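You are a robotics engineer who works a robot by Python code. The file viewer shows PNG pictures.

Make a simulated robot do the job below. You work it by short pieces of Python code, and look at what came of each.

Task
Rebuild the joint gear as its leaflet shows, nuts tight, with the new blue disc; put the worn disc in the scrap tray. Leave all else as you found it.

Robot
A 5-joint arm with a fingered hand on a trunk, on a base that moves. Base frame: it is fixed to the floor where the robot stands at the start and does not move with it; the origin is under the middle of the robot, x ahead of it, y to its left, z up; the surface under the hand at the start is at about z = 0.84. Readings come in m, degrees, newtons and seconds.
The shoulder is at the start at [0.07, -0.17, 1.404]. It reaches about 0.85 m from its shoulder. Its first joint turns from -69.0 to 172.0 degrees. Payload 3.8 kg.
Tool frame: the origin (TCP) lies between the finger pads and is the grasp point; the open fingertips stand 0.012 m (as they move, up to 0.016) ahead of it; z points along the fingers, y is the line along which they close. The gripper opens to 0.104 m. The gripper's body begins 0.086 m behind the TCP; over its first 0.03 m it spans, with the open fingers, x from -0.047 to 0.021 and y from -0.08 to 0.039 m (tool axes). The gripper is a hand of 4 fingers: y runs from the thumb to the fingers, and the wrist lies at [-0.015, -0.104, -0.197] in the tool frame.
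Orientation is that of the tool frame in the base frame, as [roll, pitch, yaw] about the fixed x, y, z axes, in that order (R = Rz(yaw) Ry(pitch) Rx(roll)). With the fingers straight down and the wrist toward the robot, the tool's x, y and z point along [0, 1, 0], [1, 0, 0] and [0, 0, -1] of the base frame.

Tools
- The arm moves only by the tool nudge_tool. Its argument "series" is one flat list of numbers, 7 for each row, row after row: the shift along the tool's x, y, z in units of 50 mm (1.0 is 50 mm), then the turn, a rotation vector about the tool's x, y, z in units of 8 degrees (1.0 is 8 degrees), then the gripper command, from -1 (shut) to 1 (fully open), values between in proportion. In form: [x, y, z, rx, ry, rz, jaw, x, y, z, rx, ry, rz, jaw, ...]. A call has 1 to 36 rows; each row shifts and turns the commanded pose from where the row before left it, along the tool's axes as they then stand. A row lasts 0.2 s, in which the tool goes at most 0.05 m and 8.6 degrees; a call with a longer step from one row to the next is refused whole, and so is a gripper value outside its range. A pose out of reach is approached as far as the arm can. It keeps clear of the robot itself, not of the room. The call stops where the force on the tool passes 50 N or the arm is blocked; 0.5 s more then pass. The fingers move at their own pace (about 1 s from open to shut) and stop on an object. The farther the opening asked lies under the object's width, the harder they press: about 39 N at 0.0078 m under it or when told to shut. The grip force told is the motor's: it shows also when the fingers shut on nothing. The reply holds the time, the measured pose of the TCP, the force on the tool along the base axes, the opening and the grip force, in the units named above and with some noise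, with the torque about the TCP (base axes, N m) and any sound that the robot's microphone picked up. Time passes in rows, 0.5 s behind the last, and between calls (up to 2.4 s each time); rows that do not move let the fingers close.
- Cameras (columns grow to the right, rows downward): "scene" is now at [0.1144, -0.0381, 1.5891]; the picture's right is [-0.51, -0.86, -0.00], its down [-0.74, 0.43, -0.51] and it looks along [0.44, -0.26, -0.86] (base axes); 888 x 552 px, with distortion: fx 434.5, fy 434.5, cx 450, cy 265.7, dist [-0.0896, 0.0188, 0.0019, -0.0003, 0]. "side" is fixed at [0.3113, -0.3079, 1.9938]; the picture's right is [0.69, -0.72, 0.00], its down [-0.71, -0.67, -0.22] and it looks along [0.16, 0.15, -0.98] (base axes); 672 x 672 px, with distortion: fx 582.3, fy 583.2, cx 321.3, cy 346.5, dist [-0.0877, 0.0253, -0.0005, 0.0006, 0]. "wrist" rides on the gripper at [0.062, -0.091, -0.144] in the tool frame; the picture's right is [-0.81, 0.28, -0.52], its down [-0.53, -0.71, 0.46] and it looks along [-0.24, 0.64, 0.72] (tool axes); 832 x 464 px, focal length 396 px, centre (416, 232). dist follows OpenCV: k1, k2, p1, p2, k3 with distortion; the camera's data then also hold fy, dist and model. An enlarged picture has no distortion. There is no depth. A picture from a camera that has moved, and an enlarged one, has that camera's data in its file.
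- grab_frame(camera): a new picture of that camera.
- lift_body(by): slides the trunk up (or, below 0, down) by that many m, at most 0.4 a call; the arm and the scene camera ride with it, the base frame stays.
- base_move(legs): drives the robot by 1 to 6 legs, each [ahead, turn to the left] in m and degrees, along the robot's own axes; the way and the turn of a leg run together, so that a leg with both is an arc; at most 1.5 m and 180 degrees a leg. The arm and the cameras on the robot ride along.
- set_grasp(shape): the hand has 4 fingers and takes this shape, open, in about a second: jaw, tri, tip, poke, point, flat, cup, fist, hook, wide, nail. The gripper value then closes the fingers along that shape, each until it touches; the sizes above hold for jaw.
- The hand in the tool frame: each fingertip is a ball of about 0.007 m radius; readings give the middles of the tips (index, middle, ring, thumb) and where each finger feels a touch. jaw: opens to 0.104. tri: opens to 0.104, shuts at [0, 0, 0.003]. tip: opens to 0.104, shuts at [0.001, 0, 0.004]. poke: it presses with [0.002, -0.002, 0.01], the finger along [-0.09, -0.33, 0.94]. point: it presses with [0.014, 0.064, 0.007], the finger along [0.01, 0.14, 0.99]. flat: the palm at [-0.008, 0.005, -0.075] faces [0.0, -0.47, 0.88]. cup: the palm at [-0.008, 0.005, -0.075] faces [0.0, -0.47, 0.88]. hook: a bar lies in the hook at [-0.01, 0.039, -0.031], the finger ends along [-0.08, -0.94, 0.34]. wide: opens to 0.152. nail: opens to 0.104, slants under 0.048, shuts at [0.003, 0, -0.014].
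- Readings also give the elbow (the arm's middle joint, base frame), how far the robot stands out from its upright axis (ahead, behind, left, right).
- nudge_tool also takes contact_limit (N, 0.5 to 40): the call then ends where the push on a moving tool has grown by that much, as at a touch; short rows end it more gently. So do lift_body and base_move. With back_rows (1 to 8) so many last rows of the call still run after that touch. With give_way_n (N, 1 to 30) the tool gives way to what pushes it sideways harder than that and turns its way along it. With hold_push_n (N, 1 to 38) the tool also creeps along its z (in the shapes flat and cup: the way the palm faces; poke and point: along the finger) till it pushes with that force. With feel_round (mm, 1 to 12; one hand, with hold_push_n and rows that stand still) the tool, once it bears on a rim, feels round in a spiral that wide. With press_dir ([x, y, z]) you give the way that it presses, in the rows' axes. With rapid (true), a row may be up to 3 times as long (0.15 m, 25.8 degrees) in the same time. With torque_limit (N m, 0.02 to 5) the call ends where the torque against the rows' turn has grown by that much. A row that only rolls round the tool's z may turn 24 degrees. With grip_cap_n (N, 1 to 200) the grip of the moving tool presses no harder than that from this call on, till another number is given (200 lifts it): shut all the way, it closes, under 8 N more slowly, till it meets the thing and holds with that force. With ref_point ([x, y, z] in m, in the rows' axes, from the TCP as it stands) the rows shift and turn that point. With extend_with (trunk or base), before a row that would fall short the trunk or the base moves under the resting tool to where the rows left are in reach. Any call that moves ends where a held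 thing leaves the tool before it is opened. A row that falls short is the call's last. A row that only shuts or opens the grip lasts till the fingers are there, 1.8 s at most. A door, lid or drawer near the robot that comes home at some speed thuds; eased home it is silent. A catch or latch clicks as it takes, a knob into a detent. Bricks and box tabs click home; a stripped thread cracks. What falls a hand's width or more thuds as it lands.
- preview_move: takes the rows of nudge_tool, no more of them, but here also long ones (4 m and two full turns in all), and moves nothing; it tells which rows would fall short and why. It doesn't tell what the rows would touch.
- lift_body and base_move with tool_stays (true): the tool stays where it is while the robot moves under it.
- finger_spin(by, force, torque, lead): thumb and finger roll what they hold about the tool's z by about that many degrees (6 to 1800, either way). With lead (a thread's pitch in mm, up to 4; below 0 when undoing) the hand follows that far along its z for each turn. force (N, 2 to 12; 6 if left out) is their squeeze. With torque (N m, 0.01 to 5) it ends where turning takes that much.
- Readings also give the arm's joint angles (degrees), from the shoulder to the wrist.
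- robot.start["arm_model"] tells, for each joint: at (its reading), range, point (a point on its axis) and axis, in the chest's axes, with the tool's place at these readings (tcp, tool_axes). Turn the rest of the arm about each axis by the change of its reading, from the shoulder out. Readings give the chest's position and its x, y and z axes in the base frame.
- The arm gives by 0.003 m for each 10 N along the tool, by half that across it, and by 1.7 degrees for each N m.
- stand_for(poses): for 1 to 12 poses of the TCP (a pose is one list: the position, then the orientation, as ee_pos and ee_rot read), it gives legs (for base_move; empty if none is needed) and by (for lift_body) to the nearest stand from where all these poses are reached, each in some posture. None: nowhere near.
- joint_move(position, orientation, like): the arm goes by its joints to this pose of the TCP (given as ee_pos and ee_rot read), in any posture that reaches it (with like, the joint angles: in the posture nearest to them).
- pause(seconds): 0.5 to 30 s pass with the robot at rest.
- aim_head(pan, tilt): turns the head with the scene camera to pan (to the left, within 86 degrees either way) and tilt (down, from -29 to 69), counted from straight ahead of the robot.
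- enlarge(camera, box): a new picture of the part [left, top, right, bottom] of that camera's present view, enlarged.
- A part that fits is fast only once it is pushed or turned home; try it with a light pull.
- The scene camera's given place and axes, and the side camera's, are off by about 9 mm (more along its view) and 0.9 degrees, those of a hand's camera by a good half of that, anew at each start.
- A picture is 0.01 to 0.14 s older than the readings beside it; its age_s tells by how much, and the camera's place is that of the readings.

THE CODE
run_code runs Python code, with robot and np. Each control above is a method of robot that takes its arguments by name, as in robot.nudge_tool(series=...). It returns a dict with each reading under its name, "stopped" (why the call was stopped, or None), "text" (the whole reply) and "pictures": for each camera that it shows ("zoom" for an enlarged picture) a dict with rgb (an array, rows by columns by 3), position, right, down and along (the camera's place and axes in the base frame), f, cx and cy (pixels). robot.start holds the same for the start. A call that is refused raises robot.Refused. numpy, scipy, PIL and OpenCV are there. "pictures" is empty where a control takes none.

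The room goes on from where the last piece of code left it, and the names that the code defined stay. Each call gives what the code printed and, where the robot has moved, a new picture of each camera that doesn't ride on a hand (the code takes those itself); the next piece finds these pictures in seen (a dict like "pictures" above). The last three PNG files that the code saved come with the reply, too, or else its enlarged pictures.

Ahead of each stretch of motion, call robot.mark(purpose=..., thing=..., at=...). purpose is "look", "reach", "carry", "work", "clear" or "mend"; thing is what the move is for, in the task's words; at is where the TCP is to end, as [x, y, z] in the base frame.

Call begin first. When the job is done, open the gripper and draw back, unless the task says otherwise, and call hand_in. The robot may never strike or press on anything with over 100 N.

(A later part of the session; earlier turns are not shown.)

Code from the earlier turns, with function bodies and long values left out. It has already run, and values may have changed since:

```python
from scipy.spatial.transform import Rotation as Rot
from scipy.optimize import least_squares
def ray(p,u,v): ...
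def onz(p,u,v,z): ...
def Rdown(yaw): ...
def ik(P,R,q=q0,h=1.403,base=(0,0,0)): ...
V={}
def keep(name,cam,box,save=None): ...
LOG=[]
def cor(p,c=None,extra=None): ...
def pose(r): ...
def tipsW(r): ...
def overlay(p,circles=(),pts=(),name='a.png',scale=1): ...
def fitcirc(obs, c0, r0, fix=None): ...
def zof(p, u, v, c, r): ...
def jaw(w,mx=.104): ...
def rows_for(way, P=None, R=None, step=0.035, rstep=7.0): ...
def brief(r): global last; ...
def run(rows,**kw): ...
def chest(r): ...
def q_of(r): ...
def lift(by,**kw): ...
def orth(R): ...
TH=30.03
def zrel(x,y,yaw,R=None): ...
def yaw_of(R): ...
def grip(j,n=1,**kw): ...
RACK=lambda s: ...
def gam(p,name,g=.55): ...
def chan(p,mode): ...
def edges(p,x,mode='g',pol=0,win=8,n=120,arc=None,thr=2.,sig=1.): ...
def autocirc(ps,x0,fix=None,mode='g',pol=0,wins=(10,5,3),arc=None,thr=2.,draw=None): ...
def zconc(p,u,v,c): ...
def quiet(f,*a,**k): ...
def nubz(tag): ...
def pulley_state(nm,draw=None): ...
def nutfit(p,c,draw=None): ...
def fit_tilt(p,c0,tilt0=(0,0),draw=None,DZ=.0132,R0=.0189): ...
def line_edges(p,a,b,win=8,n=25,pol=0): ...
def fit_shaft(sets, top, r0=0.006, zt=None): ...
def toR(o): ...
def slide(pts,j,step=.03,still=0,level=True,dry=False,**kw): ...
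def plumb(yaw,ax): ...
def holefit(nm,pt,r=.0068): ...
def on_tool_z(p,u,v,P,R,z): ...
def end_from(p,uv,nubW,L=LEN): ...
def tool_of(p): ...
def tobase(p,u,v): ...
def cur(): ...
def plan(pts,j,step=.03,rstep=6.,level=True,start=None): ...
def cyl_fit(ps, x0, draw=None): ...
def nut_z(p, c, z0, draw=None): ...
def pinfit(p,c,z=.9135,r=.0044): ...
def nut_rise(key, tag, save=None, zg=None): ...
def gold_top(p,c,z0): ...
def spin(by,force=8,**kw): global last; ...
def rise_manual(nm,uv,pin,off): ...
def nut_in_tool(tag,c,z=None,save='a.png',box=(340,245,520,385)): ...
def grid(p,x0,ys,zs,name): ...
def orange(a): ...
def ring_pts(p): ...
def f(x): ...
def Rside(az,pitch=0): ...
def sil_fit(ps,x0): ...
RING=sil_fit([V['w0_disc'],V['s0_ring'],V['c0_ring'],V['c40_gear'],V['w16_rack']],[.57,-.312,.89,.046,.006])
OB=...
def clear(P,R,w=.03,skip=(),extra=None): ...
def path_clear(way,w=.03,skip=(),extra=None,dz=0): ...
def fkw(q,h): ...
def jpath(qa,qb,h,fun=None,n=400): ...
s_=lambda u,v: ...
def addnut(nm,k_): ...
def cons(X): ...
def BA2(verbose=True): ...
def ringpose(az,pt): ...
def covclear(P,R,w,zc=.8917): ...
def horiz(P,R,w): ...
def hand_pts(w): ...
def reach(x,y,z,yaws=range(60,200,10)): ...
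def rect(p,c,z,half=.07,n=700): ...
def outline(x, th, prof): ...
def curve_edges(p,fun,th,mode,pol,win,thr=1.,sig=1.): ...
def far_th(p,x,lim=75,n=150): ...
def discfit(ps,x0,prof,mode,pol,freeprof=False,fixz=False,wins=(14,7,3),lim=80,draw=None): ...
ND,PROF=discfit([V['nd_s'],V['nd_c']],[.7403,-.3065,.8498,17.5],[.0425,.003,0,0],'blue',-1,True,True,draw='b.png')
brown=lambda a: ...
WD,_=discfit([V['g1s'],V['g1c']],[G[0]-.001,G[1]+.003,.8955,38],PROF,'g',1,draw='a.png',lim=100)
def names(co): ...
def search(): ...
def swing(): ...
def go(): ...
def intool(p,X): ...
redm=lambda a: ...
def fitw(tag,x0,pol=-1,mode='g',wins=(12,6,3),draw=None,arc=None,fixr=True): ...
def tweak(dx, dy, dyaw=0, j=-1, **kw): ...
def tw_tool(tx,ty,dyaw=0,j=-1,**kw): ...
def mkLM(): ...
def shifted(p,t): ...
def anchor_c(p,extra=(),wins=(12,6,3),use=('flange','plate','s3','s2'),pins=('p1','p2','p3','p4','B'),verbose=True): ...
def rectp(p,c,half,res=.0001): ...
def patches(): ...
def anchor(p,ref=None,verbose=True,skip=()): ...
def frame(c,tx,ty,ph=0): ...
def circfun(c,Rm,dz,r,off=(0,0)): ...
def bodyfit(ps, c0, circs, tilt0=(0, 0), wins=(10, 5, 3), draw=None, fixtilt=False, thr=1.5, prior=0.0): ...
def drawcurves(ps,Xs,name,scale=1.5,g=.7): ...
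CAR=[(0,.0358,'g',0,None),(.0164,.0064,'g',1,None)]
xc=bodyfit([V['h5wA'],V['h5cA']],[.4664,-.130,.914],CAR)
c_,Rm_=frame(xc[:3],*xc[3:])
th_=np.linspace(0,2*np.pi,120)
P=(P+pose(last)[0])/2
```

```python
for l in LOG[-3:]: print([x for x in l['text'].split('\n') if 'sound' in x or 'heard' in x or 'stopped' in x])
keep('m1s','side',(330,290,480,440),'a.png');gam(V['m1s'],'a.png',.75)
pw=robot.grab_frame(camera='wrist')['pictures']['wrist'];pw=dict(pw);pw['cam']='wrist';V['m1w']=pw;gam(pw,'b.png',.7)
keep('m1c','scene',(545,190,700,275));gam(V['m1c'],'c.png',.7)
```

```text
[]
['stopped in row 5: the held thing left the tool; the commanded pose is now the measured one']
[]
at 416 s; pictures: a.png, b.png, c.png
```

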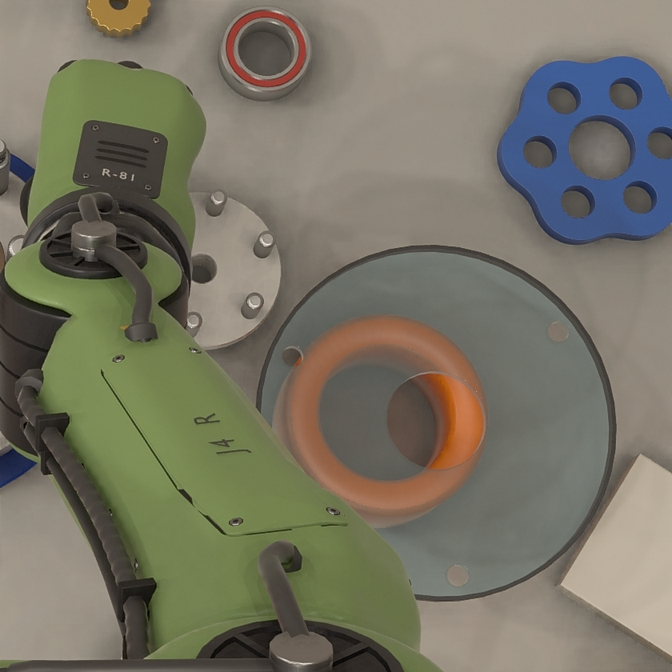

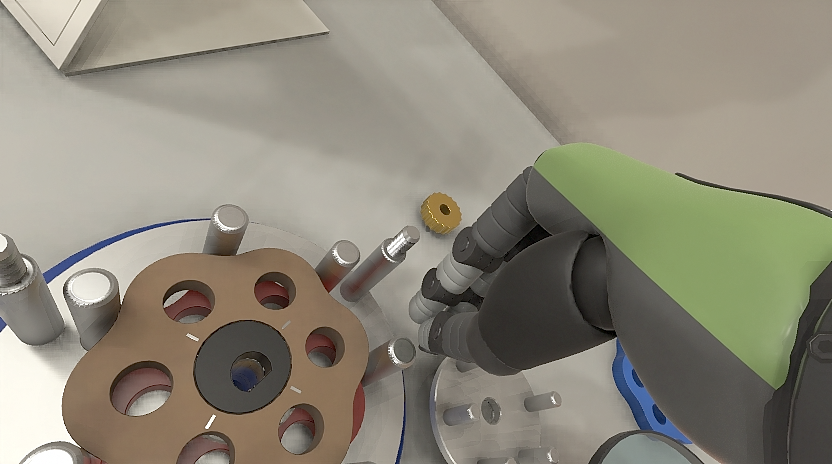

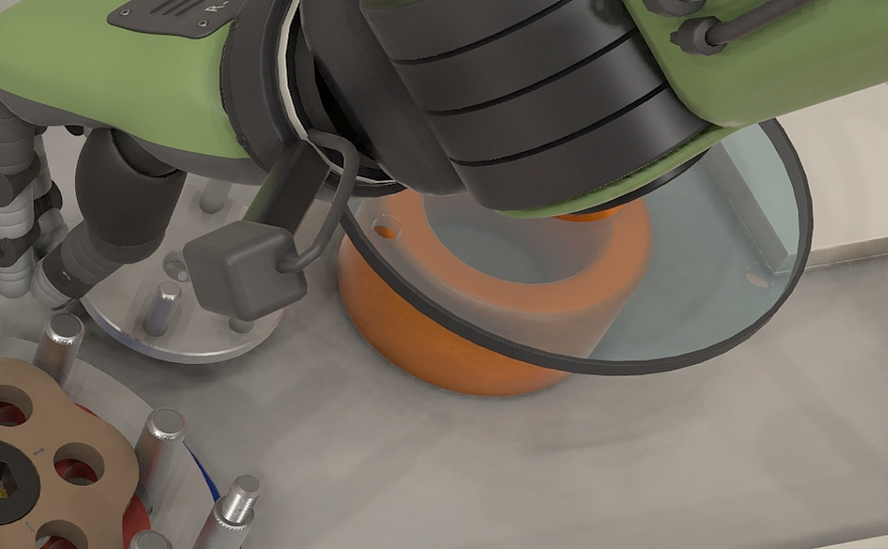

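```python
keep('m2s','side',(330,290,480,440));keep('m2w','wrist',(400,330,640,464))
d_=np.abs(V['m2s']['rgb'].astype(float)-V['m1s']['rgb']).mean(2);print(np.percentile(d_,[50,99,99.9]))
xc=autocirc([V['m2s']],np.r_[onz(cor(V['m2s']),436,423,.8935),.077],fix={2:0.8935},pol=1,wins=(12,6,3));CC=xc[:2];OB['cover']=('c',CC.copy(),.077,.8965)
xr=autocirc([V['m2s']],np.r_[onz(cor(V['m2s']),385,413,.888),.029],fix={2:0.888},mode='red',pol=1,wins=(12,6,3));print(RING)
X_=onz(cor(V['m2s']),203,268,.861);print(X_)
keep('m2g','wrist',(20,190,440,464));V['m2gA']=V['m2g']
xk=autocirc([V['m2s'],V['m2w']],np.r_[X_,.0358],fix={3:.0358},pol=0,wins=(12,6,3),draw='a.png')
gam(V['m2g'],'b.png',.6)
```

```text
[0.6667 2.6667 5.3333]
   circ [ 0.5828 -0.3332  0.8935  0.0771] inliers 78 / 92
   circ [ 0.5722 -0.3158  0.888   0.0303] inliers 63 / 87
[ 0.5721 -0.316   0.8877  0.0435  0.004 ]
[ 0.5711 -0.2132  0.861 ]
   circ [ 0.5696 -0.2126  0.8628  0.0358] inliers 45 / 106
at 419 s; pictures: a.png, b.png
```

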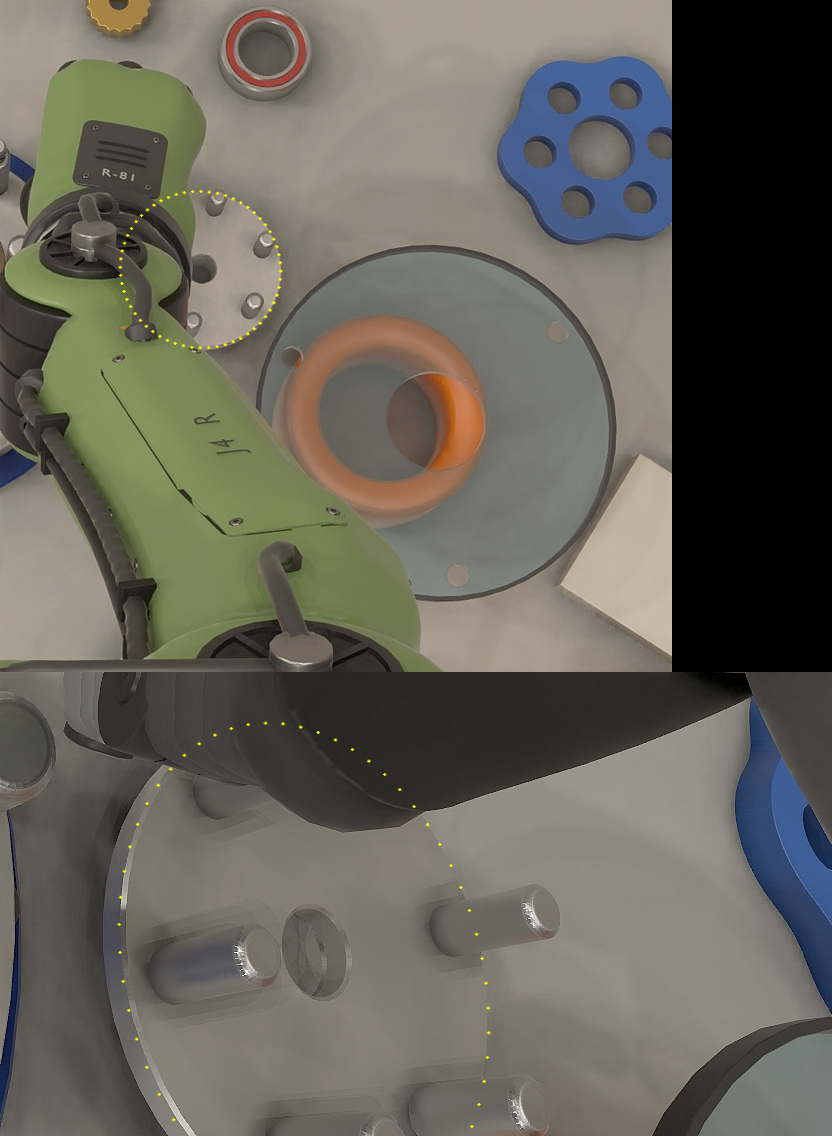

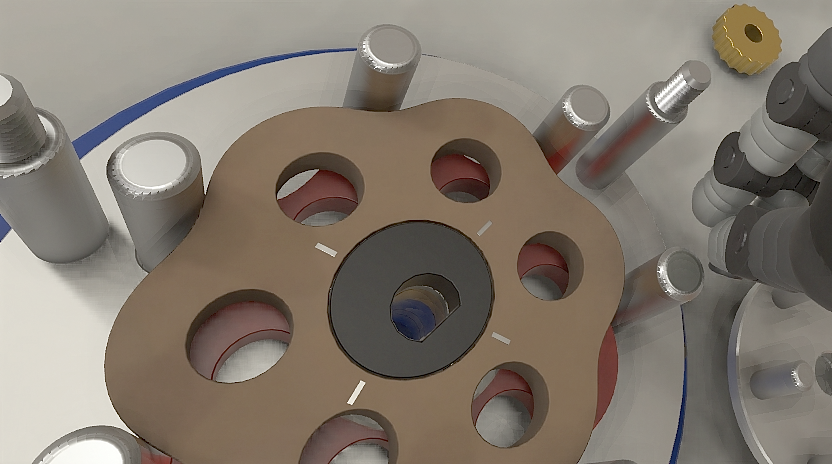

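```python
def hand_pts(w):
    a=w/2+.007;L=[];k=max(0,1-w/.1);tipshape=last.get('shape')!='tri' if FORCE_SHAPE is None else FORCE_SHAPE=='tip'
    for x in ((.002,) if tipshape else (.009,-.009)): L+=[(x,a,.004,.007),(x,a+.008*k,-.012,.008),(x,.034+.2*w,-.03,.010),(x,.038+.16*w,-.043,.011),(x,.03,-.075,.014)]
    if tipshape: L+=[(-.011,.03,-.04,.011),(-.011,.028,-.07,.014),(-.011,0,-.055,.009)]
    L+=[(-.028,.025,-.04,.011),(-.028,.022,-.075,.014),(-.026,-.005,-.056,.009),(0,-a,.003,.008),(0,-a-.013*k,-.010,.010),(0,-.04-.14*w,-.04,.014),(0,-.04,-.075,.024),(-.013,0,-.10,.034),(-.013,-.04,-.125,.036),(-.015,-.07,-.155,.045),(-.015,-.104,-.197,.06),(.062,-.091,-.144,.026)]
    return np.array(L)
FORCE_SHAPE='tip'
KC=np.array([0.5705,-0.213,0.859])
OB['leaflet']=('b',np.array([0.62,0.22]),0,(0.13,0.17),1.06)
def Rlean(yaw,th): return Rdown(yaw)@Rot.from_euler('y',th,degrees=True).as_matrix()
SEEDS=[np.array(s,float) for s in ([-53,100,105,-15,100],[-53,80,90,10,0],[-55,70,85,5,-100],[-50,110,80,30,150],[-45,70,88,65,-62],[-26,37,120,-70,60])]
def sols(P,R,seeds=SEEDS):
    out=[]
    for s in seeds:
        q,h,e=ik(P,R,q=s,h=1.25,base=(0,0,TH))
        if e<.3 and not any(np.abs(q-o[0]).max()<2 for o in out): out.append((q,h))
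    return out
def scan(P,w,yaws,ths,minc=.004,seeds=SEEDS[:3]):
    for yw in yaws:
        line=[]
        for th in ths:
            R=Rlean(yw,th);c=clear(np.array(P),R,w);k=min(c,key=c.get)
            if c[k]<minc: line.append(f'{th}:x{k[:5]}');continue
            S=sols(P,R,seeds)
            line.append(f'{th}:{c[k]*1000:.0f}mm h{S[0][1]:.2f} j5={S[0][0][4]:.0f}' if S else f'{th}:-')
        print(yw,' | '.join(line))
import time;t0=time.time()
scan(KC,.085,range(90,181,15),(-60,-50,-40,-30,0,30,40,50,60));print(time.time()-t0)
```

```text
90 -60:xstudA | -50:xstudA | -40:xgear | -30:xgear | 0:xflang | 30:xcover | 40:xcover | 50:xcover | 60:xcover
105 -60:xgear | -50:xgear | -40:xgear | -30:xgear | 0:7mm h1.29 j5=111 | 30:xcover | 40:xcover | 50:xcover | 60:xcover
120 -60:xgear | -50:xgear | -40:xgear | -30:6mm h1.24 j5=89 | 0:7mm h1.29 j5=95 | 30:xcover | 40:xcover | 50:xcover | 60:xcover
135 -60:xgear | -50:xgear | -40:xgear | -30:7mm h1.27 j5=51 | 0:6mm h1.28 j5=84 | 30:xcover | 40:xcover | 50:xcover | 60:xcover
150 -60:xgear | -50:xgear | -40:xcover | -30:xcover | 0:xcover | 30:xcover | 40:xcover | 50:xring | 60:xcover
165 -60:xgear | -50:xgear | -40:xcover | -30:xcover | 0:xcover | 30:xcover | 40:xcover | 50:xcover | 60:xcover
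180 -60:xnutB | -50:xcover | -40:xcover | -30:xcover | 0:xcover | 30:xcover | 40:xcover | 50:xcover | 60:xcover
0.5459752082824707
at 419 s; pictures: none, as the robot has not moved
```

```python
scan(KC,.085,(122,126,130,134,138),(-44,-40,-36,-32),minc=.0)
for P_ in ([.60,-.02,.876],[.68,-.02,.876],[.75,-.10,.876],[.75,-.20,.876],[.47,-.28,.876],[.70,-.43,.876]):
    print(P_);scan(P_,.085,range(75,181,15),(-70,-50,-30,0,30,50,70))
```

```text
122 -44:xgear | -40:xgear | -36:xgear | -32:5mm h1.24 j5=82
126 -44:xgear | -40:xgear | -36:xgear | -32:7mm h1.24 j5=69
130 -44:xgear | -40:xgear | -36:1mm h1.24 j5=48 | -32:7mm h1.25 j5=57
134 -44:xgear | -40:xgear | -36:5mm h1.27 j5=33 | -32:7mm h1.26 j5=49
138 -44:xgear | -40:2mm h1.29 j5=-129 | -36:7mm h1.29 j5=26 | -32:7mm h1.27 j5=42
[0.6, -0.02, 0.876]
75 -70:xleafl | -50:xleafl | -30:xleafl | 0:xleafl | 30:24mm h1.10 j5=-32 | 50:xstudA | 70:xstudC
90 -70:xleafl | -50:xleafl | -30:xleafl | 0:xleafl | 30:22mm h1.15 j5=162 | 50:xstudA | 70:xgear
105 -70:xleafl | -50:xleafl | -30:xleafl | 0:8mm h1.12 j5=-63 | 30:25mm h1.14 j5=149 | 50:14mm h1.09 j5=149 | 70:xcover
120 -70:xleafl | -50:xleafl | -30:xleafl | 0:24mm h1.20 j5=140 | 30:25mm h1.10 j5=140 | 50:26mm h1.01 j5=152 | 70:xcover
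135 -70:xleafl | -50:xleafl | -30:6mm h1.08 j5=-115 | 0:21mm h1.16 j5=122 | 30:25mm h1.03 j5=137 | 50:25mm h1.10 j5=-56 | 70:xcover
150 -70:xleafl | -50:xleafl | -30:xleafl | 0:13mm h1.13 j5=109 | 30:18mm h1.09 j5=-95 | 50:18mm h1.09 j5=-63 | 70:12mm h1.11 j5=-52
165 -70:xplate | -50:xstudB | -30:xleafl | 0:9mm h1.09 j5=99 | 30:14mm h1.09 j5=-101 | 50:14mm h1.10 j5=-77 | 70:12mm h1.11 j5=-56
180 -70:xgear | -50:xgear | -30:7mm h1.12 j5=62 | 0:7mm h1.01 j5=94 | 30:7mm h1.08 j5=-102 | 50:7mm h1.10 j5=-84 | 70:7mm h1.12 j5=-64
[0.68, -0.02, 0.876]
75 -70:xleafl | -50:xleafl | -30:xleafl | 0:xleafl | 30:25mm h0.99 j5=-14 | 50:7mm h0.98 j5=-7 | 70:xgear
90 -70:xleafl | -50:xleafl | -30:xleafl | 0:xleafl | 30:25mm h1.10 j5=171 | 50:26mm h1.01 j5=171 | 70:xcover
105 -70:xleafl | -50:xleafl | -30:xleafl | 0:8mm h1.01 j5=-55 | 30:25mm h1.04 j5=160 | 50:26mm h0.99 j5=-19 | 70:xcover
120 -70:xleafl | -50:xleafl | -30:xleafl | 0:24mm h1.16 j5=143 | 30:25mm h0.99 j5=-46 | 50:26mm h0.99 j5=-28 | 70:11mm h1.00 j5=-38
135 -70:xleafl | -50:xleafl | -30:6mm h1.02 j5=-100 | 0:21mm h1.10 j5=128 | 30:25mm h0.96 j5=-59 | 50:25mm h0.98 j5=-39 | 70:12mm h0.99 j5=-19
150 -70:xleafl | -50:xleafl | -30:xleafl | 0:13mm h1.00 j5=119 | 30:18mm h1.00 j5=-98 | 50:18mm h0.99 j5=-46 | 70:12mm h0.96 j5=-33
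165 -70:xplate | -50:xgear | -30:xleafl | 0:9mm h0.98 j5=-104 | 30:14mm h1.00 j5=-105 | 50:14mm h0.95 j5=-57 | 70:12mm h1.00 j5=-45
180 -70:xplate | -50:xstudA | -30:7mm h1.01 j5=74 | 0:7mm h0.98 j5=-113 | 30:7mm h1.00 j5=-115 | 50:7mm h1.01 j5=-77 | 70:7mm h1.01 j5=-53
[0.75, -0.1, 0.876]
75 -70:xleafl | -50:xleafl | -30:xleafl | 0:24mm h1.03 j5=-35 | 30:25mm h1.01 j5=-18 | 50:26mm h0.99 j5=-8 | 70:xcover
90 -70:xleafl | -50:xleafl | -30:xleafl | 0:24mm h1.05 j5=-42 | 30:25mm h1.07 j5=166 | 50:26mm h1.04 j5=-8 | 70:xcover
105 -70:xleafl | -50:xleafl | -30:24mm h0.96 j5=-103 | 0:24mm h1.20 j5=152 | 30:25mm h0.95 j5=161 | 50:26mm h1.02 j5=-21 | 70:xcover
120 -70:xleafl | -50:20mm h1.00 j5=-119 | -30:24mm h0.99 j5=-104 | 0:24mm h1.13 j5=135 | 30:25mm h1.02 j5=-46 | 50:26mm h1.02 j5=-30 | 70:12mm h1.01 j5=-14
135 -70:xbench | -50:24mm h1.01 j5=-125 | -30:24mm h1.19 j5=113 | 0:24mm h1.04 j5=123 | 30:25mm h1.00 j5=-58 | 50:26mm h1.01 j5=-40 | 70:12mm h1.00 j5=-21
150 -70:xstudA | -50:11mm h1.09 j5=79 | -30:24mm h1.11 j5=91 | 0:24mm h0.97 j5=-100 | 30:25mm h1.01 j5=-100 | 50:26mm h1.00 j5=-50 | 70:12mm h1.00 j5=-29
165 -70:xstudA | -50:23mm h1.03 j5=59 | -30:24mm h1.05 j5=77 | 0:24mm h0.98 j5=-109 | 30:25mm h1.01 j5=-109 | 50:26mm h0.97 j5=-61 | 70:12mm h0.98 j5=-41
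180 -70:xbench | -50:24mm h1.00 j5=48 | -30:24mm h0.99 j5=-139 | 0:24mm h0.99 j5=-119 | 30:25mm h0.94 j5=-101 | 50:26mm h0.97 j5=-75 | 70:12mm h0.73 j5=99
[0.75, -0.2, 0.876]
75 -70:xleafl | -50:17mm h1.08 j5=-61 | -30:16mm h1.12 j5=-59 | 0:16mm h1.13 j5=-46 | 30:16mm h1.15 j5=165 | 50:16mm h1.09 j5=162 | 70:xcover
90 -70:xbench | -50:21mm h1.07 j5=-60 | -30:23mm h1.07 j5=-60 | 0:22mm h1.13 j5=-55 | 30:21mm h1.10 j5=154 | 50:21mm h0.99 j5=163 | 70:xcover
105 -70:xnutA | -50:24mm h1.11 j5=-122 | -30:24mm h1.34 j5=2 | 0:24mm h1.20 j5=139 | 30:25mm h0.99 j5=150 | 50:26mm h1.13 j5=-35 | 70:11mm h1.12 j5=-21
120 -70:xstudA | -50:24mm h1.17 j5=-14 | -30:24mm h1.11 j5=-118 | 0:24mm h1.14 j5=123 | 30:25mm h1.12 j5=-62 | 50:26mm h1.13 j5=-44 | 70:12mm h1.12 j5=-28
135 -70:xstudA | -50:24mm h1.16 j5=85 | -30:24mm h1.18 j5=94 | 0:24mm h1.08 j5=112 | 30:25mm h1.12 j5=-73 | 50:26mm h1.12 j5=-55 | 70:12mm h1.12 j5=-37
150 -70:xbench | -50:20mm h1.11 j5=55 | -30:20mm h1.14 j5=76 | 0:20mm h1.11 j5=-117 | 30:21mm h1.14 j5=-106 | 50:22mm h1.11 j5=-69 | 70:12mm h1.12 j5=-47
165 -70:xcover | -50:xcover | -30:17mm h1.11 j5=63 | 0:17mm h1.11 j5=-125 | 30:17mm h1.12 j5=-110 | 50:18mm h1.11 j5=-82 | 70:12mm h1.11 j5=-59
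180 -70:xring | -50:xcover | -30:17mm h1.05 j5=56 | 0:16mm h1.11 j5=-135 | 30:17mm h1.11 j5=-119 | 50:17mm h1.11 j5=-95 | 70:12mm h0.69 j5=126
[0.47, -0.28, 0.876]
75 -70:xstudB | -50:xgear | -30:xcover | 0:xcover | 30:xcover | 50:xcover | 70:xcover
90 -70:xgear | -50:xcover | -30:xcover | 0:xcover | 30:xcover | 50:xcover | 70:xunit
105 -70:xstudC | -50:xstudC | -30:5mm h1.35 j5=-107 | 0:5mm h1.41 j5=75 | 30:xcover | 50:xunit | 70:xunit
120 -70:xstudC | -50:xstudC | -30:xrack | 0:xrack | 30:xcover | 50:xunit | 70:xcover
135 -70:xstudC | -50:xstudC | -30:xrack | 0:xrack | 30:xcover | 50:xcover | 70:xcover
150 -70:xbench | -50:5mm h1.36 j5=-145 | -30:xrack | 0:xrack | 30:xcover | 50:xcover | 70:xcover
165 -70:xnutB | -50:10mm h1.33 j5=-152 | -30:9mm h1.41 j5=8 | 0:7mm h1.35 j5=50 | 30:xcover | 50:xcover | 70:xcover
180 -70:xbench | -50:15mm h1.43 j5=-23 | -30:16mm h1.39 j5=5 | 0:16mm h1.31 j5=-148 | 30:6mm h1.34 j5=-132 | 50:xcover | 70:xcover
[0.7, -0.43, 0.876]
75 -70:xcover | -50:xcover | -30:10mm h1.24 j5=-64 | 0:11mm h1.25 j5=-51 | 30:11mm h1.17 j5=144 | 50:12mm h1.08 j5=152 | 70:xtray
90 -70:xcover | -50:xcover | -30:10mm h1.22 j5=-72 | 0:10mm h1.23 j5=129 | 30:10mm h1.00 j5=145 | 50:11mm h1.24 j5=-35 | 70:xtray
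105 -70:xring | -50:xcover | -30:10mm h1.25 j5=-110 | 0:10mm h1.19 j5=114 | 30:10mm h1.25 j5=-59 | 50:11mm h1.24 j5=-46 | 70:xtray
120 -70:xring | -50:xcover | -30:11mm h1.24 j5=78 | 0:10mm h1.13 j5=104 | 30:11mm h1.24 j5=-75 | 50:11mm h1.24 j5=-60 | 70:12mm h1.24 j5=-42
135 -70:xcover | -50:xcover | -30:13mm h1.23 j5=61 | 0:13mm h1.25 j5=-113 | 30:12mm h1.24 j5=-87 | 50:13mm h1.24 j5=-75 | 70:12mm h1.24 j5=-56
150 -70:xunit | -50:16mm h1.27 j5=17 | -30:19mm h1.21 j5=51 | 0:18mm h1.24 j5=-122 | 30:17mm h1.25 j5=-110 | 50:17mm h1.24 j5=-88 | 70:12mm h0.75 j5=19
165 -70:xtray | -50:14mm h1.23 j5=16 | -30:24mm h1.14 j5=45 | 0:24mm h1.24 j5=-133 | 30:25mm h1.24 j5=-121 | 50:25mm h1.22 j5=-99 | 70:12mm h0.89 j5=88
180 -70:xtray | -50:7mm h1.14 j5=16 | -30:20mm h1.24 j5=-154 | 0:24mm h1.23 j5=-143 | 30:25mm h1.23 j5=-131 | 50:26mm h1.19 j5=108 | 70:12mm h1.16 j5=99
at 419 s; pictures: none, as the robot has not moved
```

```python
class Halt(Exception): pass
def _chk(r,ok):
    s=r.get('stopped')
    if s and (not ok or 'left the tool' in str(s)): raise Halt(s)
    return r
def lift(by,ok=False,**kw): return _chk(brief(robot.lift_body(by=float(by),**kw)),ok)
def run(rows,ok=False,**kw): return _chk(brief(robot.nudge_tool(series=[float(v) for row in rows for v in row],**kw)),ok)
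def now():
    P,R=cur();P2,R2=pose(last);return (P+P2)/2,R2
OB['carrier']=('c',KC[:2].copy(),.036,.885)
V['m2gA']=anchor(V['m2g'],V['h2wA'])
def holes(x,r=.0285): return [np.r_[x[:2]+r*np.array([np.cos(np.radians(x[3]+60*k)),np.sin(np.radians(x[3]+60*k))]),x[2]] for k in range(6)]
def holefit6(ps,x0,r=.0285,rh=.0075,mode='g',pol=1,wins=(8,4,2.5),free=(0,1,3),rc=None,draw=None,lim=70):
    # x: cx,cy,z,phase,r,rh ; uses the near rims (sharp occluding edges) and far rims of the six holes
    x=np.r_[x0[:4],r,rh].astype(float);free=list(free)
    for w in wins:
        O=[];D=[];K=[]
        for p in ps:
            q=cor(p)
            for k,c in enumerate(holes(x,x[4])):
                for u,v in edges(p,np.r_[c,x[5]],mode,pol,w,n=40,thr=1.):
                    o,d=ray(q,u,v);O.append(o);D.append(d);K.append(k)
        O,D,K=map(np.array,(O,D,K))
        def f(y):
            z=x.copy();z[free]=y;Q=O+D*((z[2]-O[:,2])/D[:,2])[:,None];H=np.array(holes(z,z[4]))[K]
            return (np.linalg.norm((Q-H)[:,:2],axis=1)-z[5])*1000
        s=least_squares(f,x[free],x_scale=np.array([.001,.001,.001,1,.001,.001])[free],loss='cauchy',f_scale=.03*w+.02);x[free]=s.x
    print('   holes',x,'inl',int((np.abs(s.fun)<.15).sum()),'/',len(s.fun))
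    if draw:
        th=np.linspace(0,2*np.pi,30);drawcurves(ps,[circfun(c,np.eye(3),0,x[5])(th) for c in holes(x,x[4])]+[outline(x,np.linspace(0,2*np.pi,150),PROF)],draw)
    return x
holefit6([V['nd_s']],ND,mode='blue',pol=1,free=(0,1,3,4,5))
xw=holefit6([V['m2gA']],WD,free=(0,1,2,3,5),wins=(14,7,3),draw='a.png')
```

```text
Traceback (most recent call last):
  File "code132", line 11, in <module>
    V['m2gA']=anchor(V['m2g'],V['h2wA'])
              ~~~~~~^^^^^^^^^^^^^^^^^^^^
  File "code122", line 27, in anchor
    s=least_squares(lambda y:np.r_[(M@y-b)*1000,(t+y)*60],np.zeros(3),x_scale=.001,loss='soft_l1',f_scale=.08);t=t+s.x
  File "code122", line 27, in <lambda>
    s=least_squares(lambda y:np.r_[(M@y-b)*1000,(t+y)*60],np.zeros(3),x_scale=.001,loss='soft_l1',f_scale=.08);t=t+s.x
                                    ~^~
ValueError: matmul: Input operand 1 has a mismatch in its core dimension 0, with gufunc signature (n?,k),(k,m?)->(n?,m?) (size 3 is different from 0)
at 419 s; pictures: none, as the robot has not moved
```

```python
def holes(x,r=.0285): return [np.r_[x[:2]+r*np.array([np.cos(np.radians(x[3]+60*k)),np.sin(np.radians(x[3]+60*k))]),x[2]] for k in range(6)]
def holefit6(ps,x0,r=.0285,rh=.0075,mode='g',pol=1,wins=(8,4,2.5),free=(0,1,3),draw=None):
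    x=np.r_[x0[:4],r,rh].astype(float);free=list(free)
    for w in wins:
        O=[];D=[];K=[]
        for p in ps:
            q=cor(p)
            for k,c in enumerate(holes(x,x[4])):
                for u,v in edges(p,np.r_[c,x[5]],mode,pol,w,n=40,thr=1.):
                    o,d=ray(q,u,v);O.append(o);D.append(d);K.append(k)
        O,D,K=map(np.array,(O,D,K))
        def f(y):
            z=x.copy();z[free]=y;Q=O+D*((z[2]-O[:,2])/D[:,2])[:,None];H=np.array(holes(z,z[4]))[K]
            return (np.linalg.norm((Q-H)[:,:2],axis=1)-z[5])*1000
        s=least_squares(f,x[free],x_scale=np.array([.001,.001,.001,1,.001,.001])[free],loss='cauchy',f_scale=.03*w+.02);x[free]=s.x
    print('   holes',x,'inl',int((np.abs(s.fun)<.15).sum()),'/',len(s.fun))
    if draw:
        th=np.linspace(0,2*np.pi,30);drawcurves(ps,[circfun(c,np.eye(3),0,x[5])(th) for c in holes(x,x[4])]+[outline(x,np.linspace(0,2*np.pi,150),PROF)],draw)
    return x
xn=holefit6([V['nd_s']],ND,mode='blue',pol=1,free=(0,1,3,4,5));RH,rh_=xn[4],xn[5]
xw=holefit6([V['m2g']],WD,r=RH,rh=rh_,free=(0,1,2,3,5),wins=(14,7,3),draw='a.png')
V['h7wA']=anchor(V['h7w']);holefit6([V['h7wA']],WD,r=RH,rh=rh_,free=(0,1,3),wins=(8,4,2.5),draw='b.png')
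P,R=now();h=last['chest position'][2]
rows,way=plan([(WD[0],WD[1],131.5)],jaw(.043),step=.015,start=(P+[0,0,.07],R));print(path_clear(way[:3],.104),path_clear(way,.07),np.round(way[-1][0],4))
```

```text
holes [ 0.7406 -0.3064  0.8498 17.6854  0.0284  0.0076] inl 239 / 240
   holes [ 0.4683 -0.1282  0.8966 41.085   0.0284  0.0077] inl 202 / 219
   anchor t [ 0.89  0.53 -2.45] TCP [ 0.4706 -0.1307  0.9693] [('B', 0.88, 0.1), ('Bs', 0.86, 0.03), ('Bb', 0.97, 0.23), ('p1', 0.9, 0.01), ('p2', 0.94, 0.65), ('p3', 0.88, 0.95)]
   holes [ 0.4678 -0.128   0.8951 41.7095  0.0284  0.0076] inl 95 / 121
{'gear': 0.032, 'studA': 0.025, 'studC': 0.023} {'gear': 0.027, 'studA': 0.017, 'studC': 0.028} [ 0.4684 -0.1284  0.9522]
at 421 s; pictures: a.png, b.png
```

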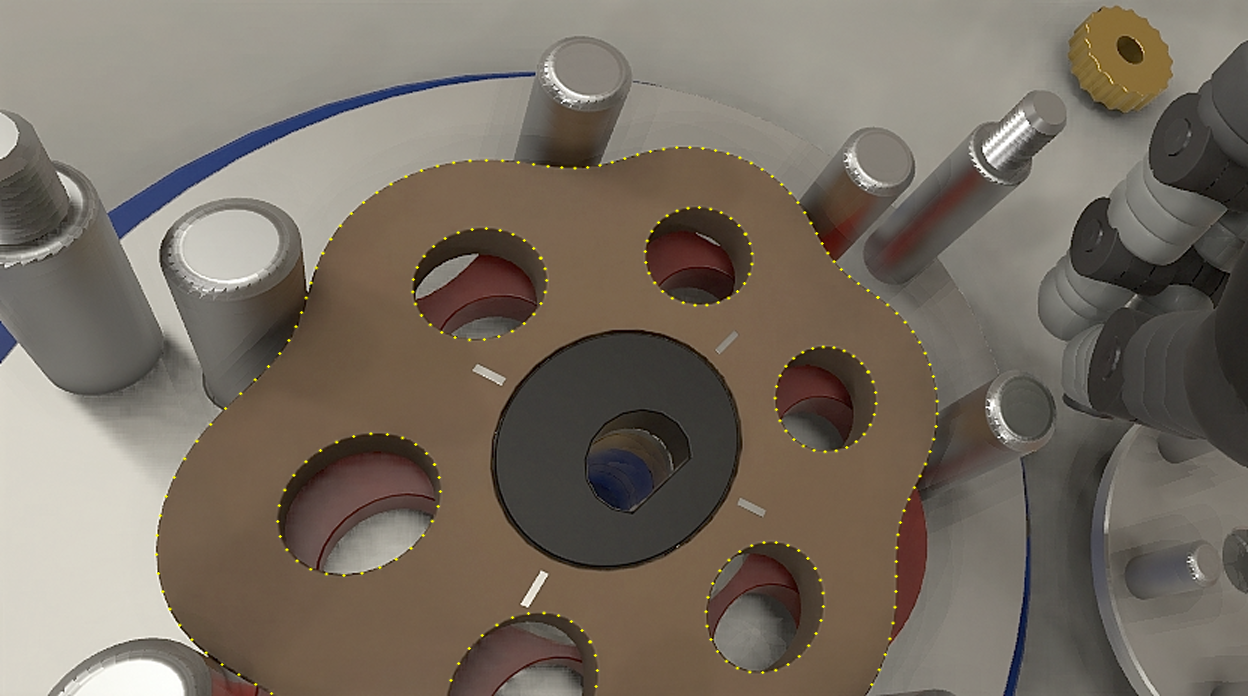

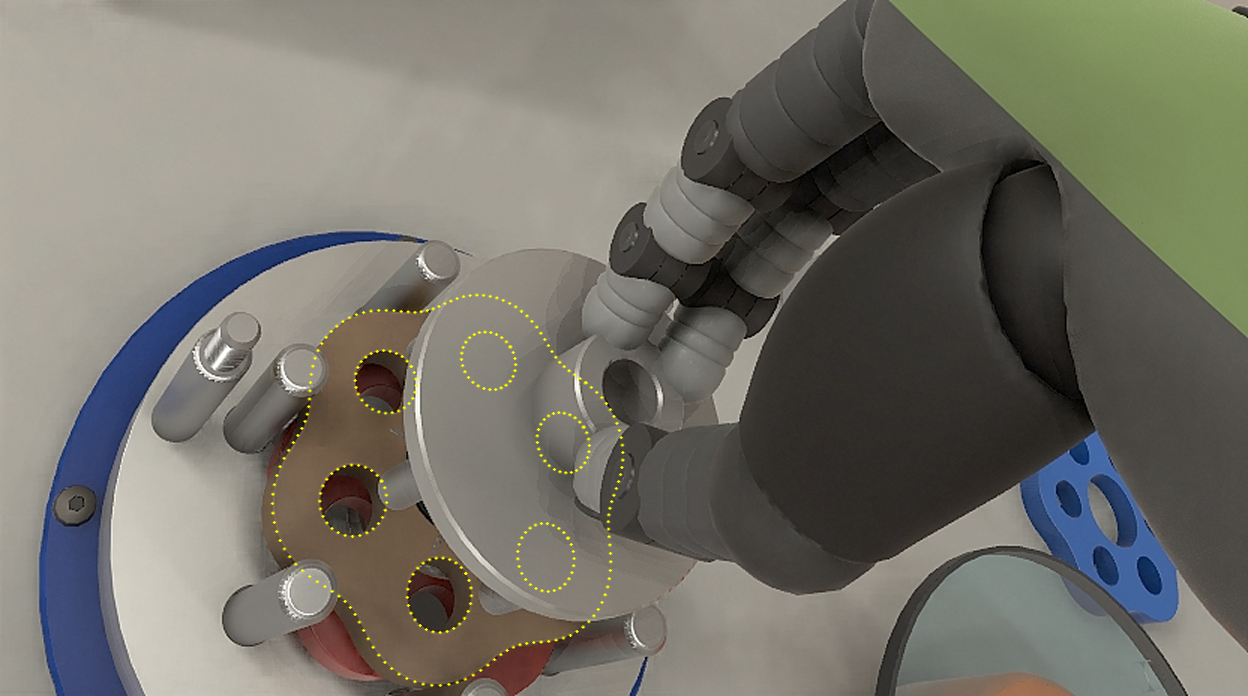

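```python
robot.mark(purpose='reach',thing='worn disc',at=[0.468,-0.128,0.899])
lift(0.06)
brief(robot.set_grasp(shape='tip'));FORCE_SHAPE=None
slide([(0.468,-0.128,131.3)],jaw(.043),step=.02,still=1,grip_cap_n=5)
keep('w1w','wrist',(230,170,630,450));V['w1wA']=anchor(V['w1w'])
x1=holefit6([V['w1wA']],xw*[1,1,0,1,1,1]+[0,0,.8951,0,0,0],r=RH,rh=rh_,free=(0,1,2,3),wins=(10,5,2.5),draw='a.png')
print([intool(V['w1wA'],c).round(4) for c in holes(x1,RH)],intool(V['w1wA'],x1))
```

```text
clock: 423.3 | ee_pos: [0.5484, -0.1564, 0.9547] | ee_rot: [-180.0, -0.1, 122.0] | wrist_force: [-0.2, 0.5, 0.1] | moment: [-0.01, 0.0, 0.01] | finger_gap: 0.0001 | grasp_force: 3.4 | fingertips: [[0.0093, 0.0029, 0.0045], [-0.009, 0.0033, 0.0037], [-0.0256, -0.0068, -0.0593], [0.0001, -0.0064, 0.0032]] | joint angles: [-52.8, 100.9, 0.0, 111.6, 0.0, -20.3, 99.3] | chest position: [0.001, -0.0008, 1.3648]
clock: 424.5 | ee_pos: [0.5485, -0.156, 0.955] | ee_rot: [-180.0, 0.0, 122.0] | wrist_force: [0.5, -1.2, 0.3] | moment: [-0.01, 0.0, 0.01] | finger_gap: 0.0948 | grasp_force: 0.0 | fingertips: [[0.0026, 0.053, 0.0036], [-0.0083, -0.0042, -0.0461], [-0.0243, -0.0073, -0.0556], [0.0, -0.0572, 0.0017]] | joint angles: [-52.8, 100.9, 0.0, 111.6, 0.0, -20.4, 99.3] | chest position: [0.0008, -0.0005, 1.3648]
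clock: 426.3 | ee_pos: [0.4687, -0.1281, 0.9419] | ee_rot: [-179.9, -0.1, 131.4] | wrist_force: [0.3, -0.2, -1.0] | moment: [-0.04, 0.0, -0.01] | finger_gap: 0.0418 | grasp_force: 0.0 | fingertips: [[0.0004, 0.0264, 0.0039], [-0.0092, -0.0041, -0.0474], [-0.0254, -0.0077, -0.0553], [0.0012, -0.0289, 0.0038]] | joint angles: [-53.5, 91.2, 0.0, 122.9, 0.0, -26.1, 82.1] | joints allow a turn about the tool's z of: [0.0, 0.0] | chest position: [0.0011, -0.0005, 1.3648]
   aim [ 0.468  -0.128   0.9412] miss mm [ 0.7 -0.1  0.7] deg [0.01 0.14 0.1 ]
   anchor t [ 0.89  0.75 -1.01] TCP [ 0.4687 -0.1283  0.9401] [('Bb', 0.87, 0.09), ('p1', 0.96, 0.03), ('p2', 0.93, 0.07), ('p3', 0.89, 0.3)]
   holes [ 0.4682 -0.1279  0.8952 40.9687  0.0284  0.0076] inl 194 / 208
[array([0.0005, 0.0283, 0.0449]), array([0.0251, 0.0143, 0.045 ]), array([ 0.0253, -0.0141,  0.045 ]), array([ 0.0008, -0.0284,  0.045 ]), array([-0.0239, -0.0144,  0.0449]), array([-0.024 ,  0.014 ,  0.0449])] [ 0.0006 -0.0001  0.045 ]
at 426 s; pictures: scene, side, a.png
```

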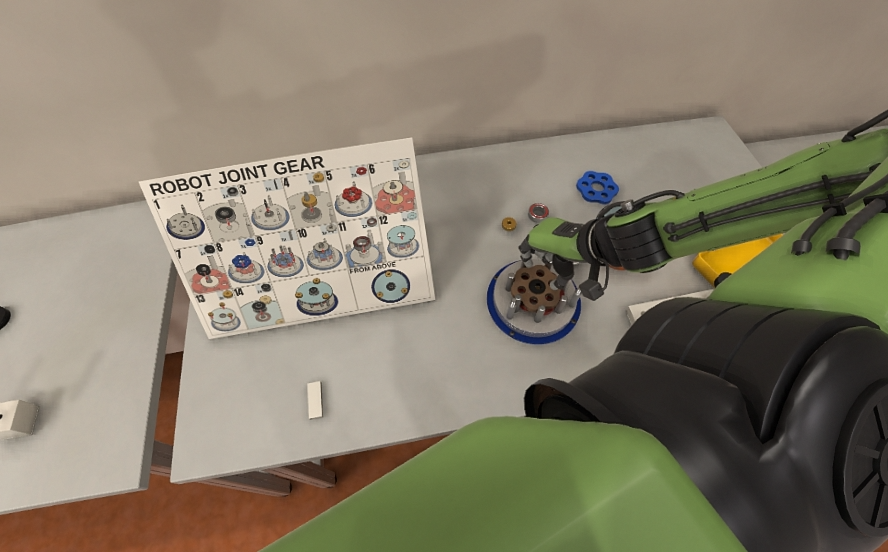

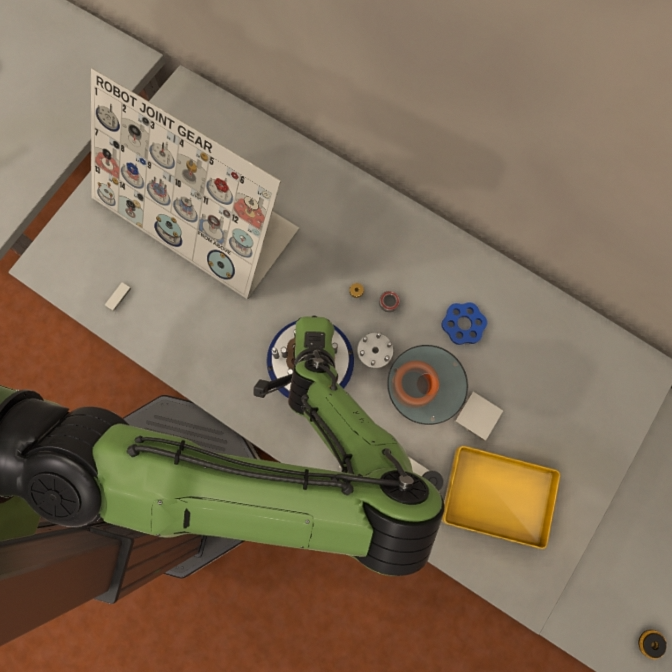

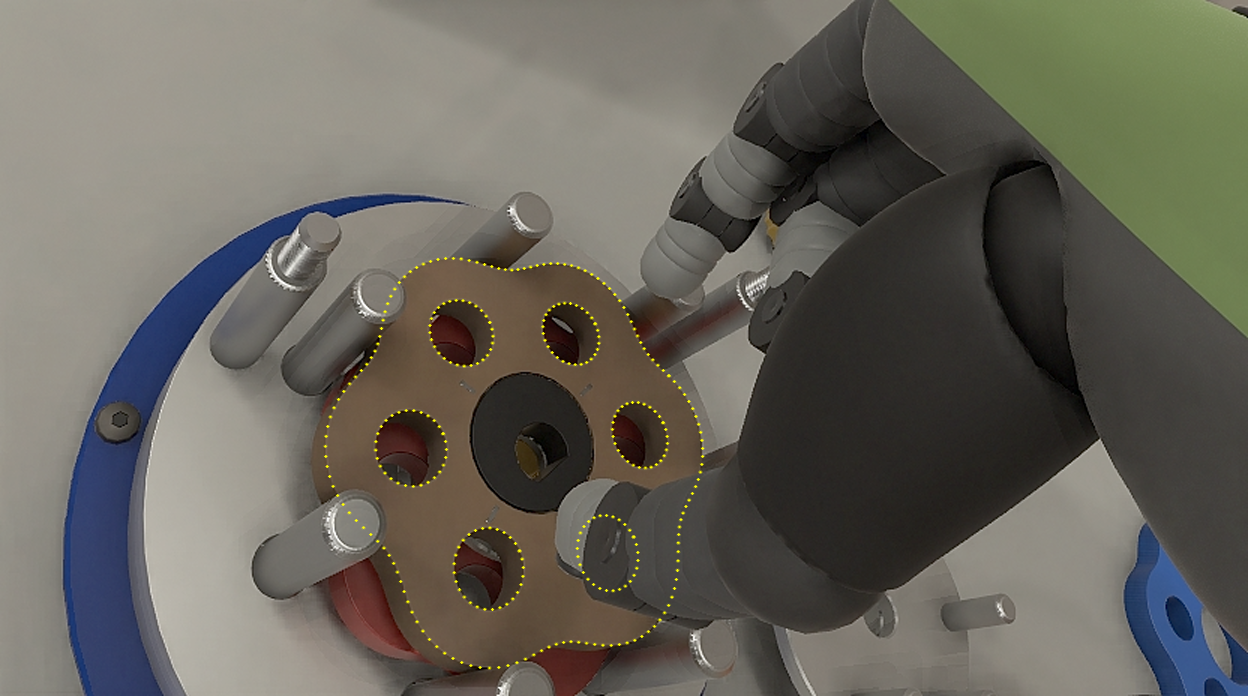

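```python
lift(-0.030,contact_limit=4)
lift(-0.013,contact_limit=3,ok=True)
keep('w2w','wrist',(230,150,630,430));V['w2wA']=anchor(V['w2w'])
x2=holefit6([V['w2wA']],x1,r=RH,rh=rh_,free=(0,1,2,3),wins=(10,5,2.5),draw='a.png');print(intool(V['w2wA'],x2))
keep('w2c','scene',(485,225,605,325));gam(V['w2c'],'b.png',.7)
```

```text
clock: 428.7 | ee_pos: [0.4694, -0.1277, 0.9133] | ee_rot: [-179.9, -0.2, 131.4] | wrist_force: [-0.2, -1.2, 0.2] | moment: [0.01, 0.02, -0.01] | finger_gap: 0.044 | grasp_force: 0.1 | fingertips: [[0.0004, 0.0281, 0.004], [-0.0098, -0.0046, -0.047], [-0.0254, -0.0077, -0.0553], [-0.0001, -0.0307, 0.0026]] | joint angles: [-53.5, 91.3, 0.0, 122.8, 0.0, -25.9, 82.2] | chest position: [0.0014, -0.001, 1.3355]
clock: 430.1 | ee_pos: [0.4688, -0.1274, 0.9036] | ee_rot: [-179.9, -0.1, 131.4] | wrist_force: [0.1, -0.6, 0.0] | moment: [0.01, 0.0, -0.01] | finger_gap: 0.0436 | grasp_force: 0.0 | fingertips: [[0.0004, 0.0281, 0.004], [-0.0098, -0.0046, -0.047], [-0.0254, -0.0077, -0.0553], [-0.0003, -0.0292, 0.003]] | touch: [-, -, -, [-0.0033, -0.0345, 0.0068]] | joint angles: [-53.5, 91.3, 0.0, 122.9, 0.0, -26.1, 82.2] | chest position: [0.0012, -0.0003, 1.3259] | stopped: the force on the tool changed by as much as was asked; the commanded pose is now the measured one
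   anchor t [ 0.38 -0.36  0.72] TCP [ 0.4686 -0.1278  0.9019] [('s3', 0.94, 0.37), ('Bb', 0.88, 0.22), ('p1', 0.95, 0.03), ('p2', 0.91, 0.09), ('p3', 0.85, 0.29)]
   holes [ 0.4685 -0.1278  0.8957 41.9568  0.0284  0.0076] inl 134 / 163
[0.0001 0.     0.0062]
at 430 s; pictures: scene, side, a.png, b.png
```

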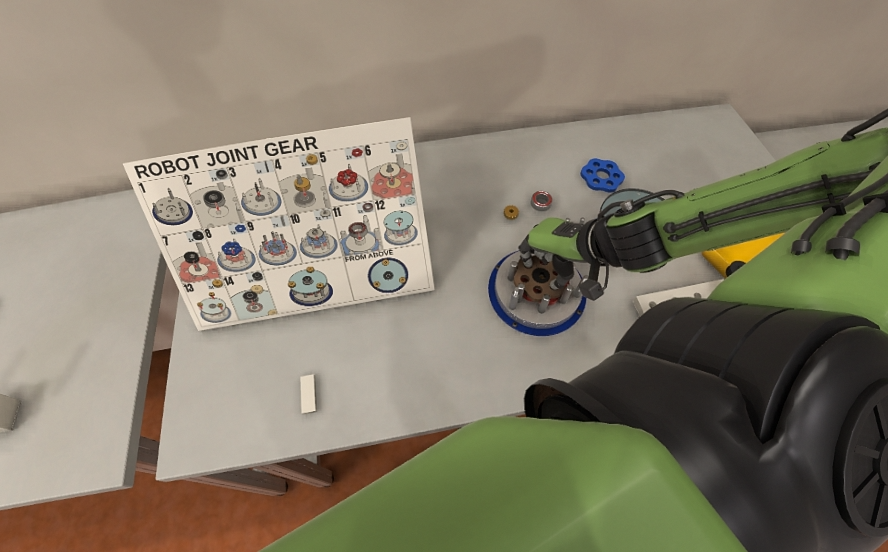

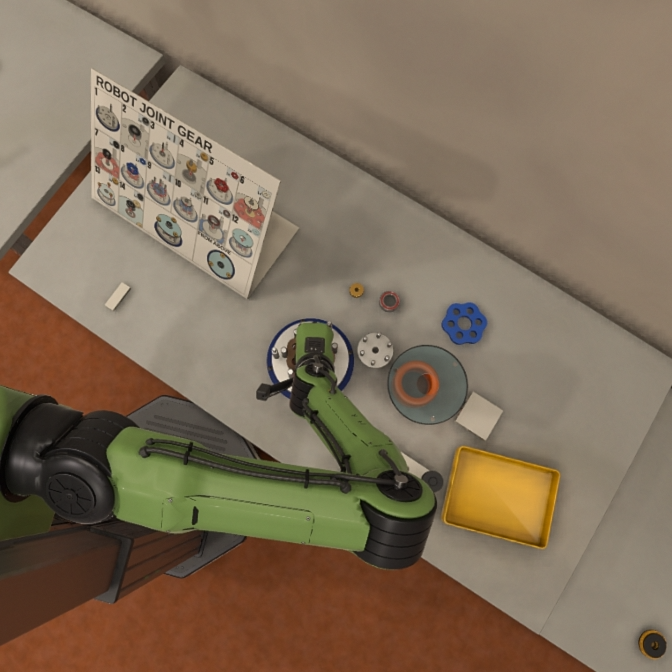

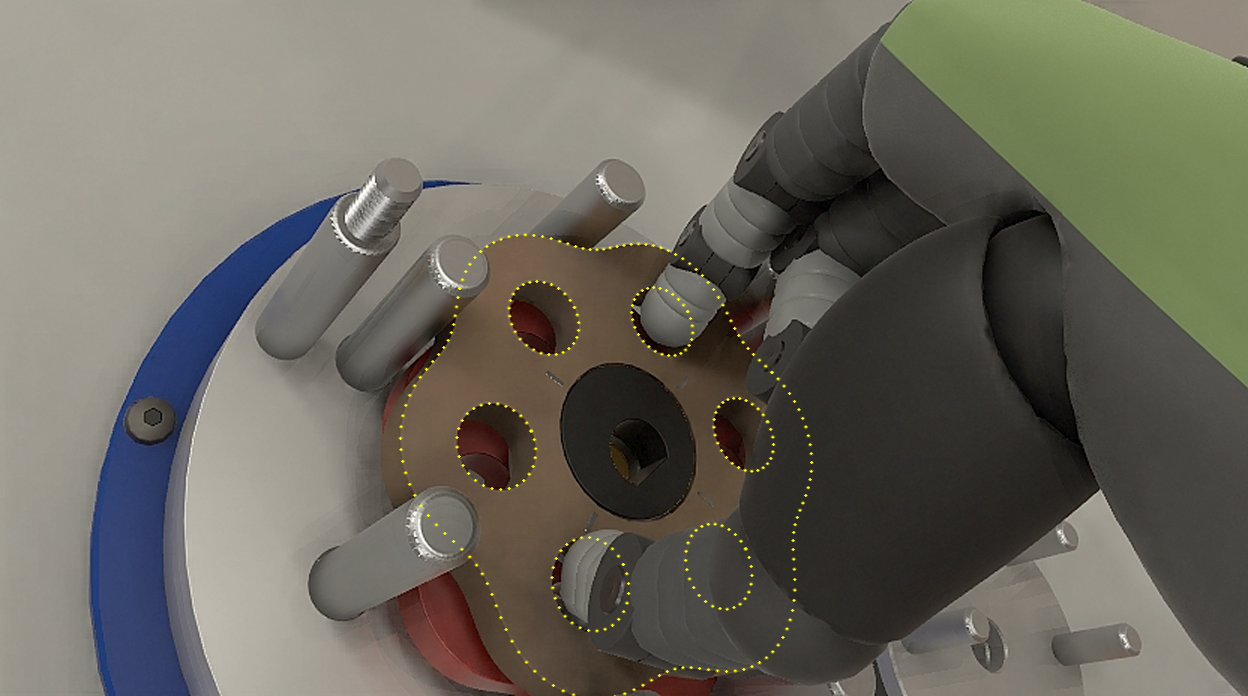

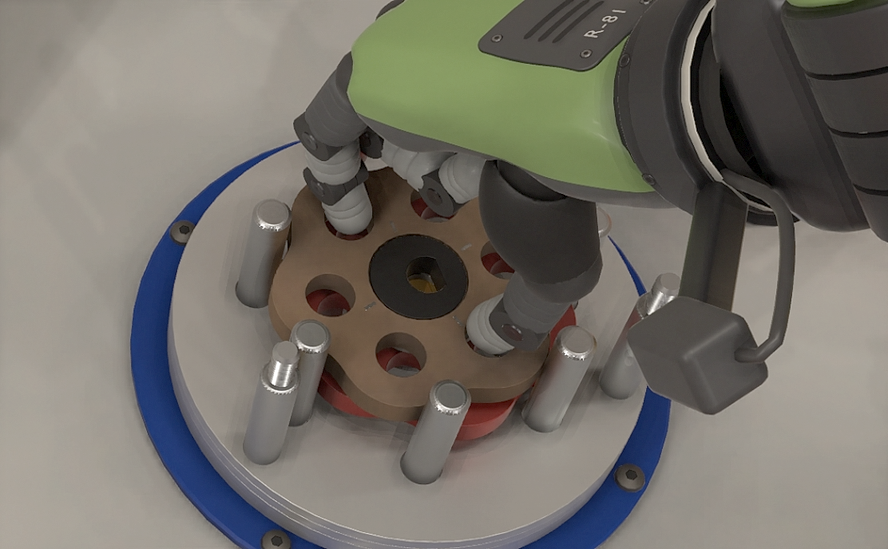

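```python
dz=tw_tool(0,.0006,j=jaw(.0398))
lift(-0.004-dz,contact_limit=4,ok=True)
keep('w3w','wrist',(230,150,630,430));V['w3wA']=anchor(V['w3w'])
x3=holefit6([V['w3wA']],x2,r=RH,rh=rh_,free=(0,1,2,3),wins=(10,5,2.5),draw='a.png');print(intool(V['w3wA'],x3))
keep('w3c','scene',(500,235,590,310));gam(V['w3c'],'b.png',.7)
```

```text
tweak dz mm 0.5
clock: 430.9 | ee_pos: [0.4684, -0.1269, 0.9028] | ee_rot: [-179.9, -0.1, 131.4] | wrist_force: [0.3, -1.2, 2.5] | moment: [0.0, 0.02, 0.0] | finger_gap: 0.0381 | grasp_force: 2.9 | fingertips: [[0.0005, 0.0227, 0.0028], [-0.0085, -0.0039, -0.0504], [-0.0251, -0.0073, -0.0591], [-0.0001, -0.025, 0.0022]] | touch: [[-0.0005, 0.0196, 0.0074], -, -, [0.0, -0.0225, 0.0071]] | joint angles: [-53.5, 91.6, 0.0, 123.1, 0.0, -26.3, 82.5] | joints allow a turn about the tool's z of: [0.0, 0.0] | chest position: [0.0006, -0.0004, 1.3256]
clock: 431.9 | ee_pos: [0.469, -0.1271, 0.9011] | ee_rot: [-179.9, -0.1, 131.4] | wrist_force: [-0.8, -0.3, 0.2] | moment: [0.01, -0.01, 0.03] | finger_gap: 0.038 | grasp_force: 1.0 | fingertips: [[-0.0003, 0.0249, 0.0039], [-0.0085, -0.0039, -0.0504], [-0.0246, -0.0064, -0.0577], [-0.0003, -0.0255, 0.0026]] | touch: [[-0.0008, 0.0203, 0.0041], -, -, [-0.0003, -0.0218, 0.0032]] | joint angles: [-53.5, 91.5, 0.0, 123.0, 0.0, -26.2, 82.4] | chest position: [0.0006, -0.0005, 1.321]
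   anchor t [-0.15 -0.09 -1.13] TCP [ 0.4685 -0.1274  0.898 ] [('s3', 0.94, 0.3), ('Bb', 0.88, 0.32), ('p1', 0.95, 0.12), ('p2', 0.9, 0.04), ('p3', 0.82, 0.17)]
   holes [ 0.4687 -0.1274  0.896  41.7708  0.0284  0.0076] inl 112 / 129
[-0.0001  0.0001  0.002 ]
at 432 s; pictures: scene, side, a.png, b.png
```

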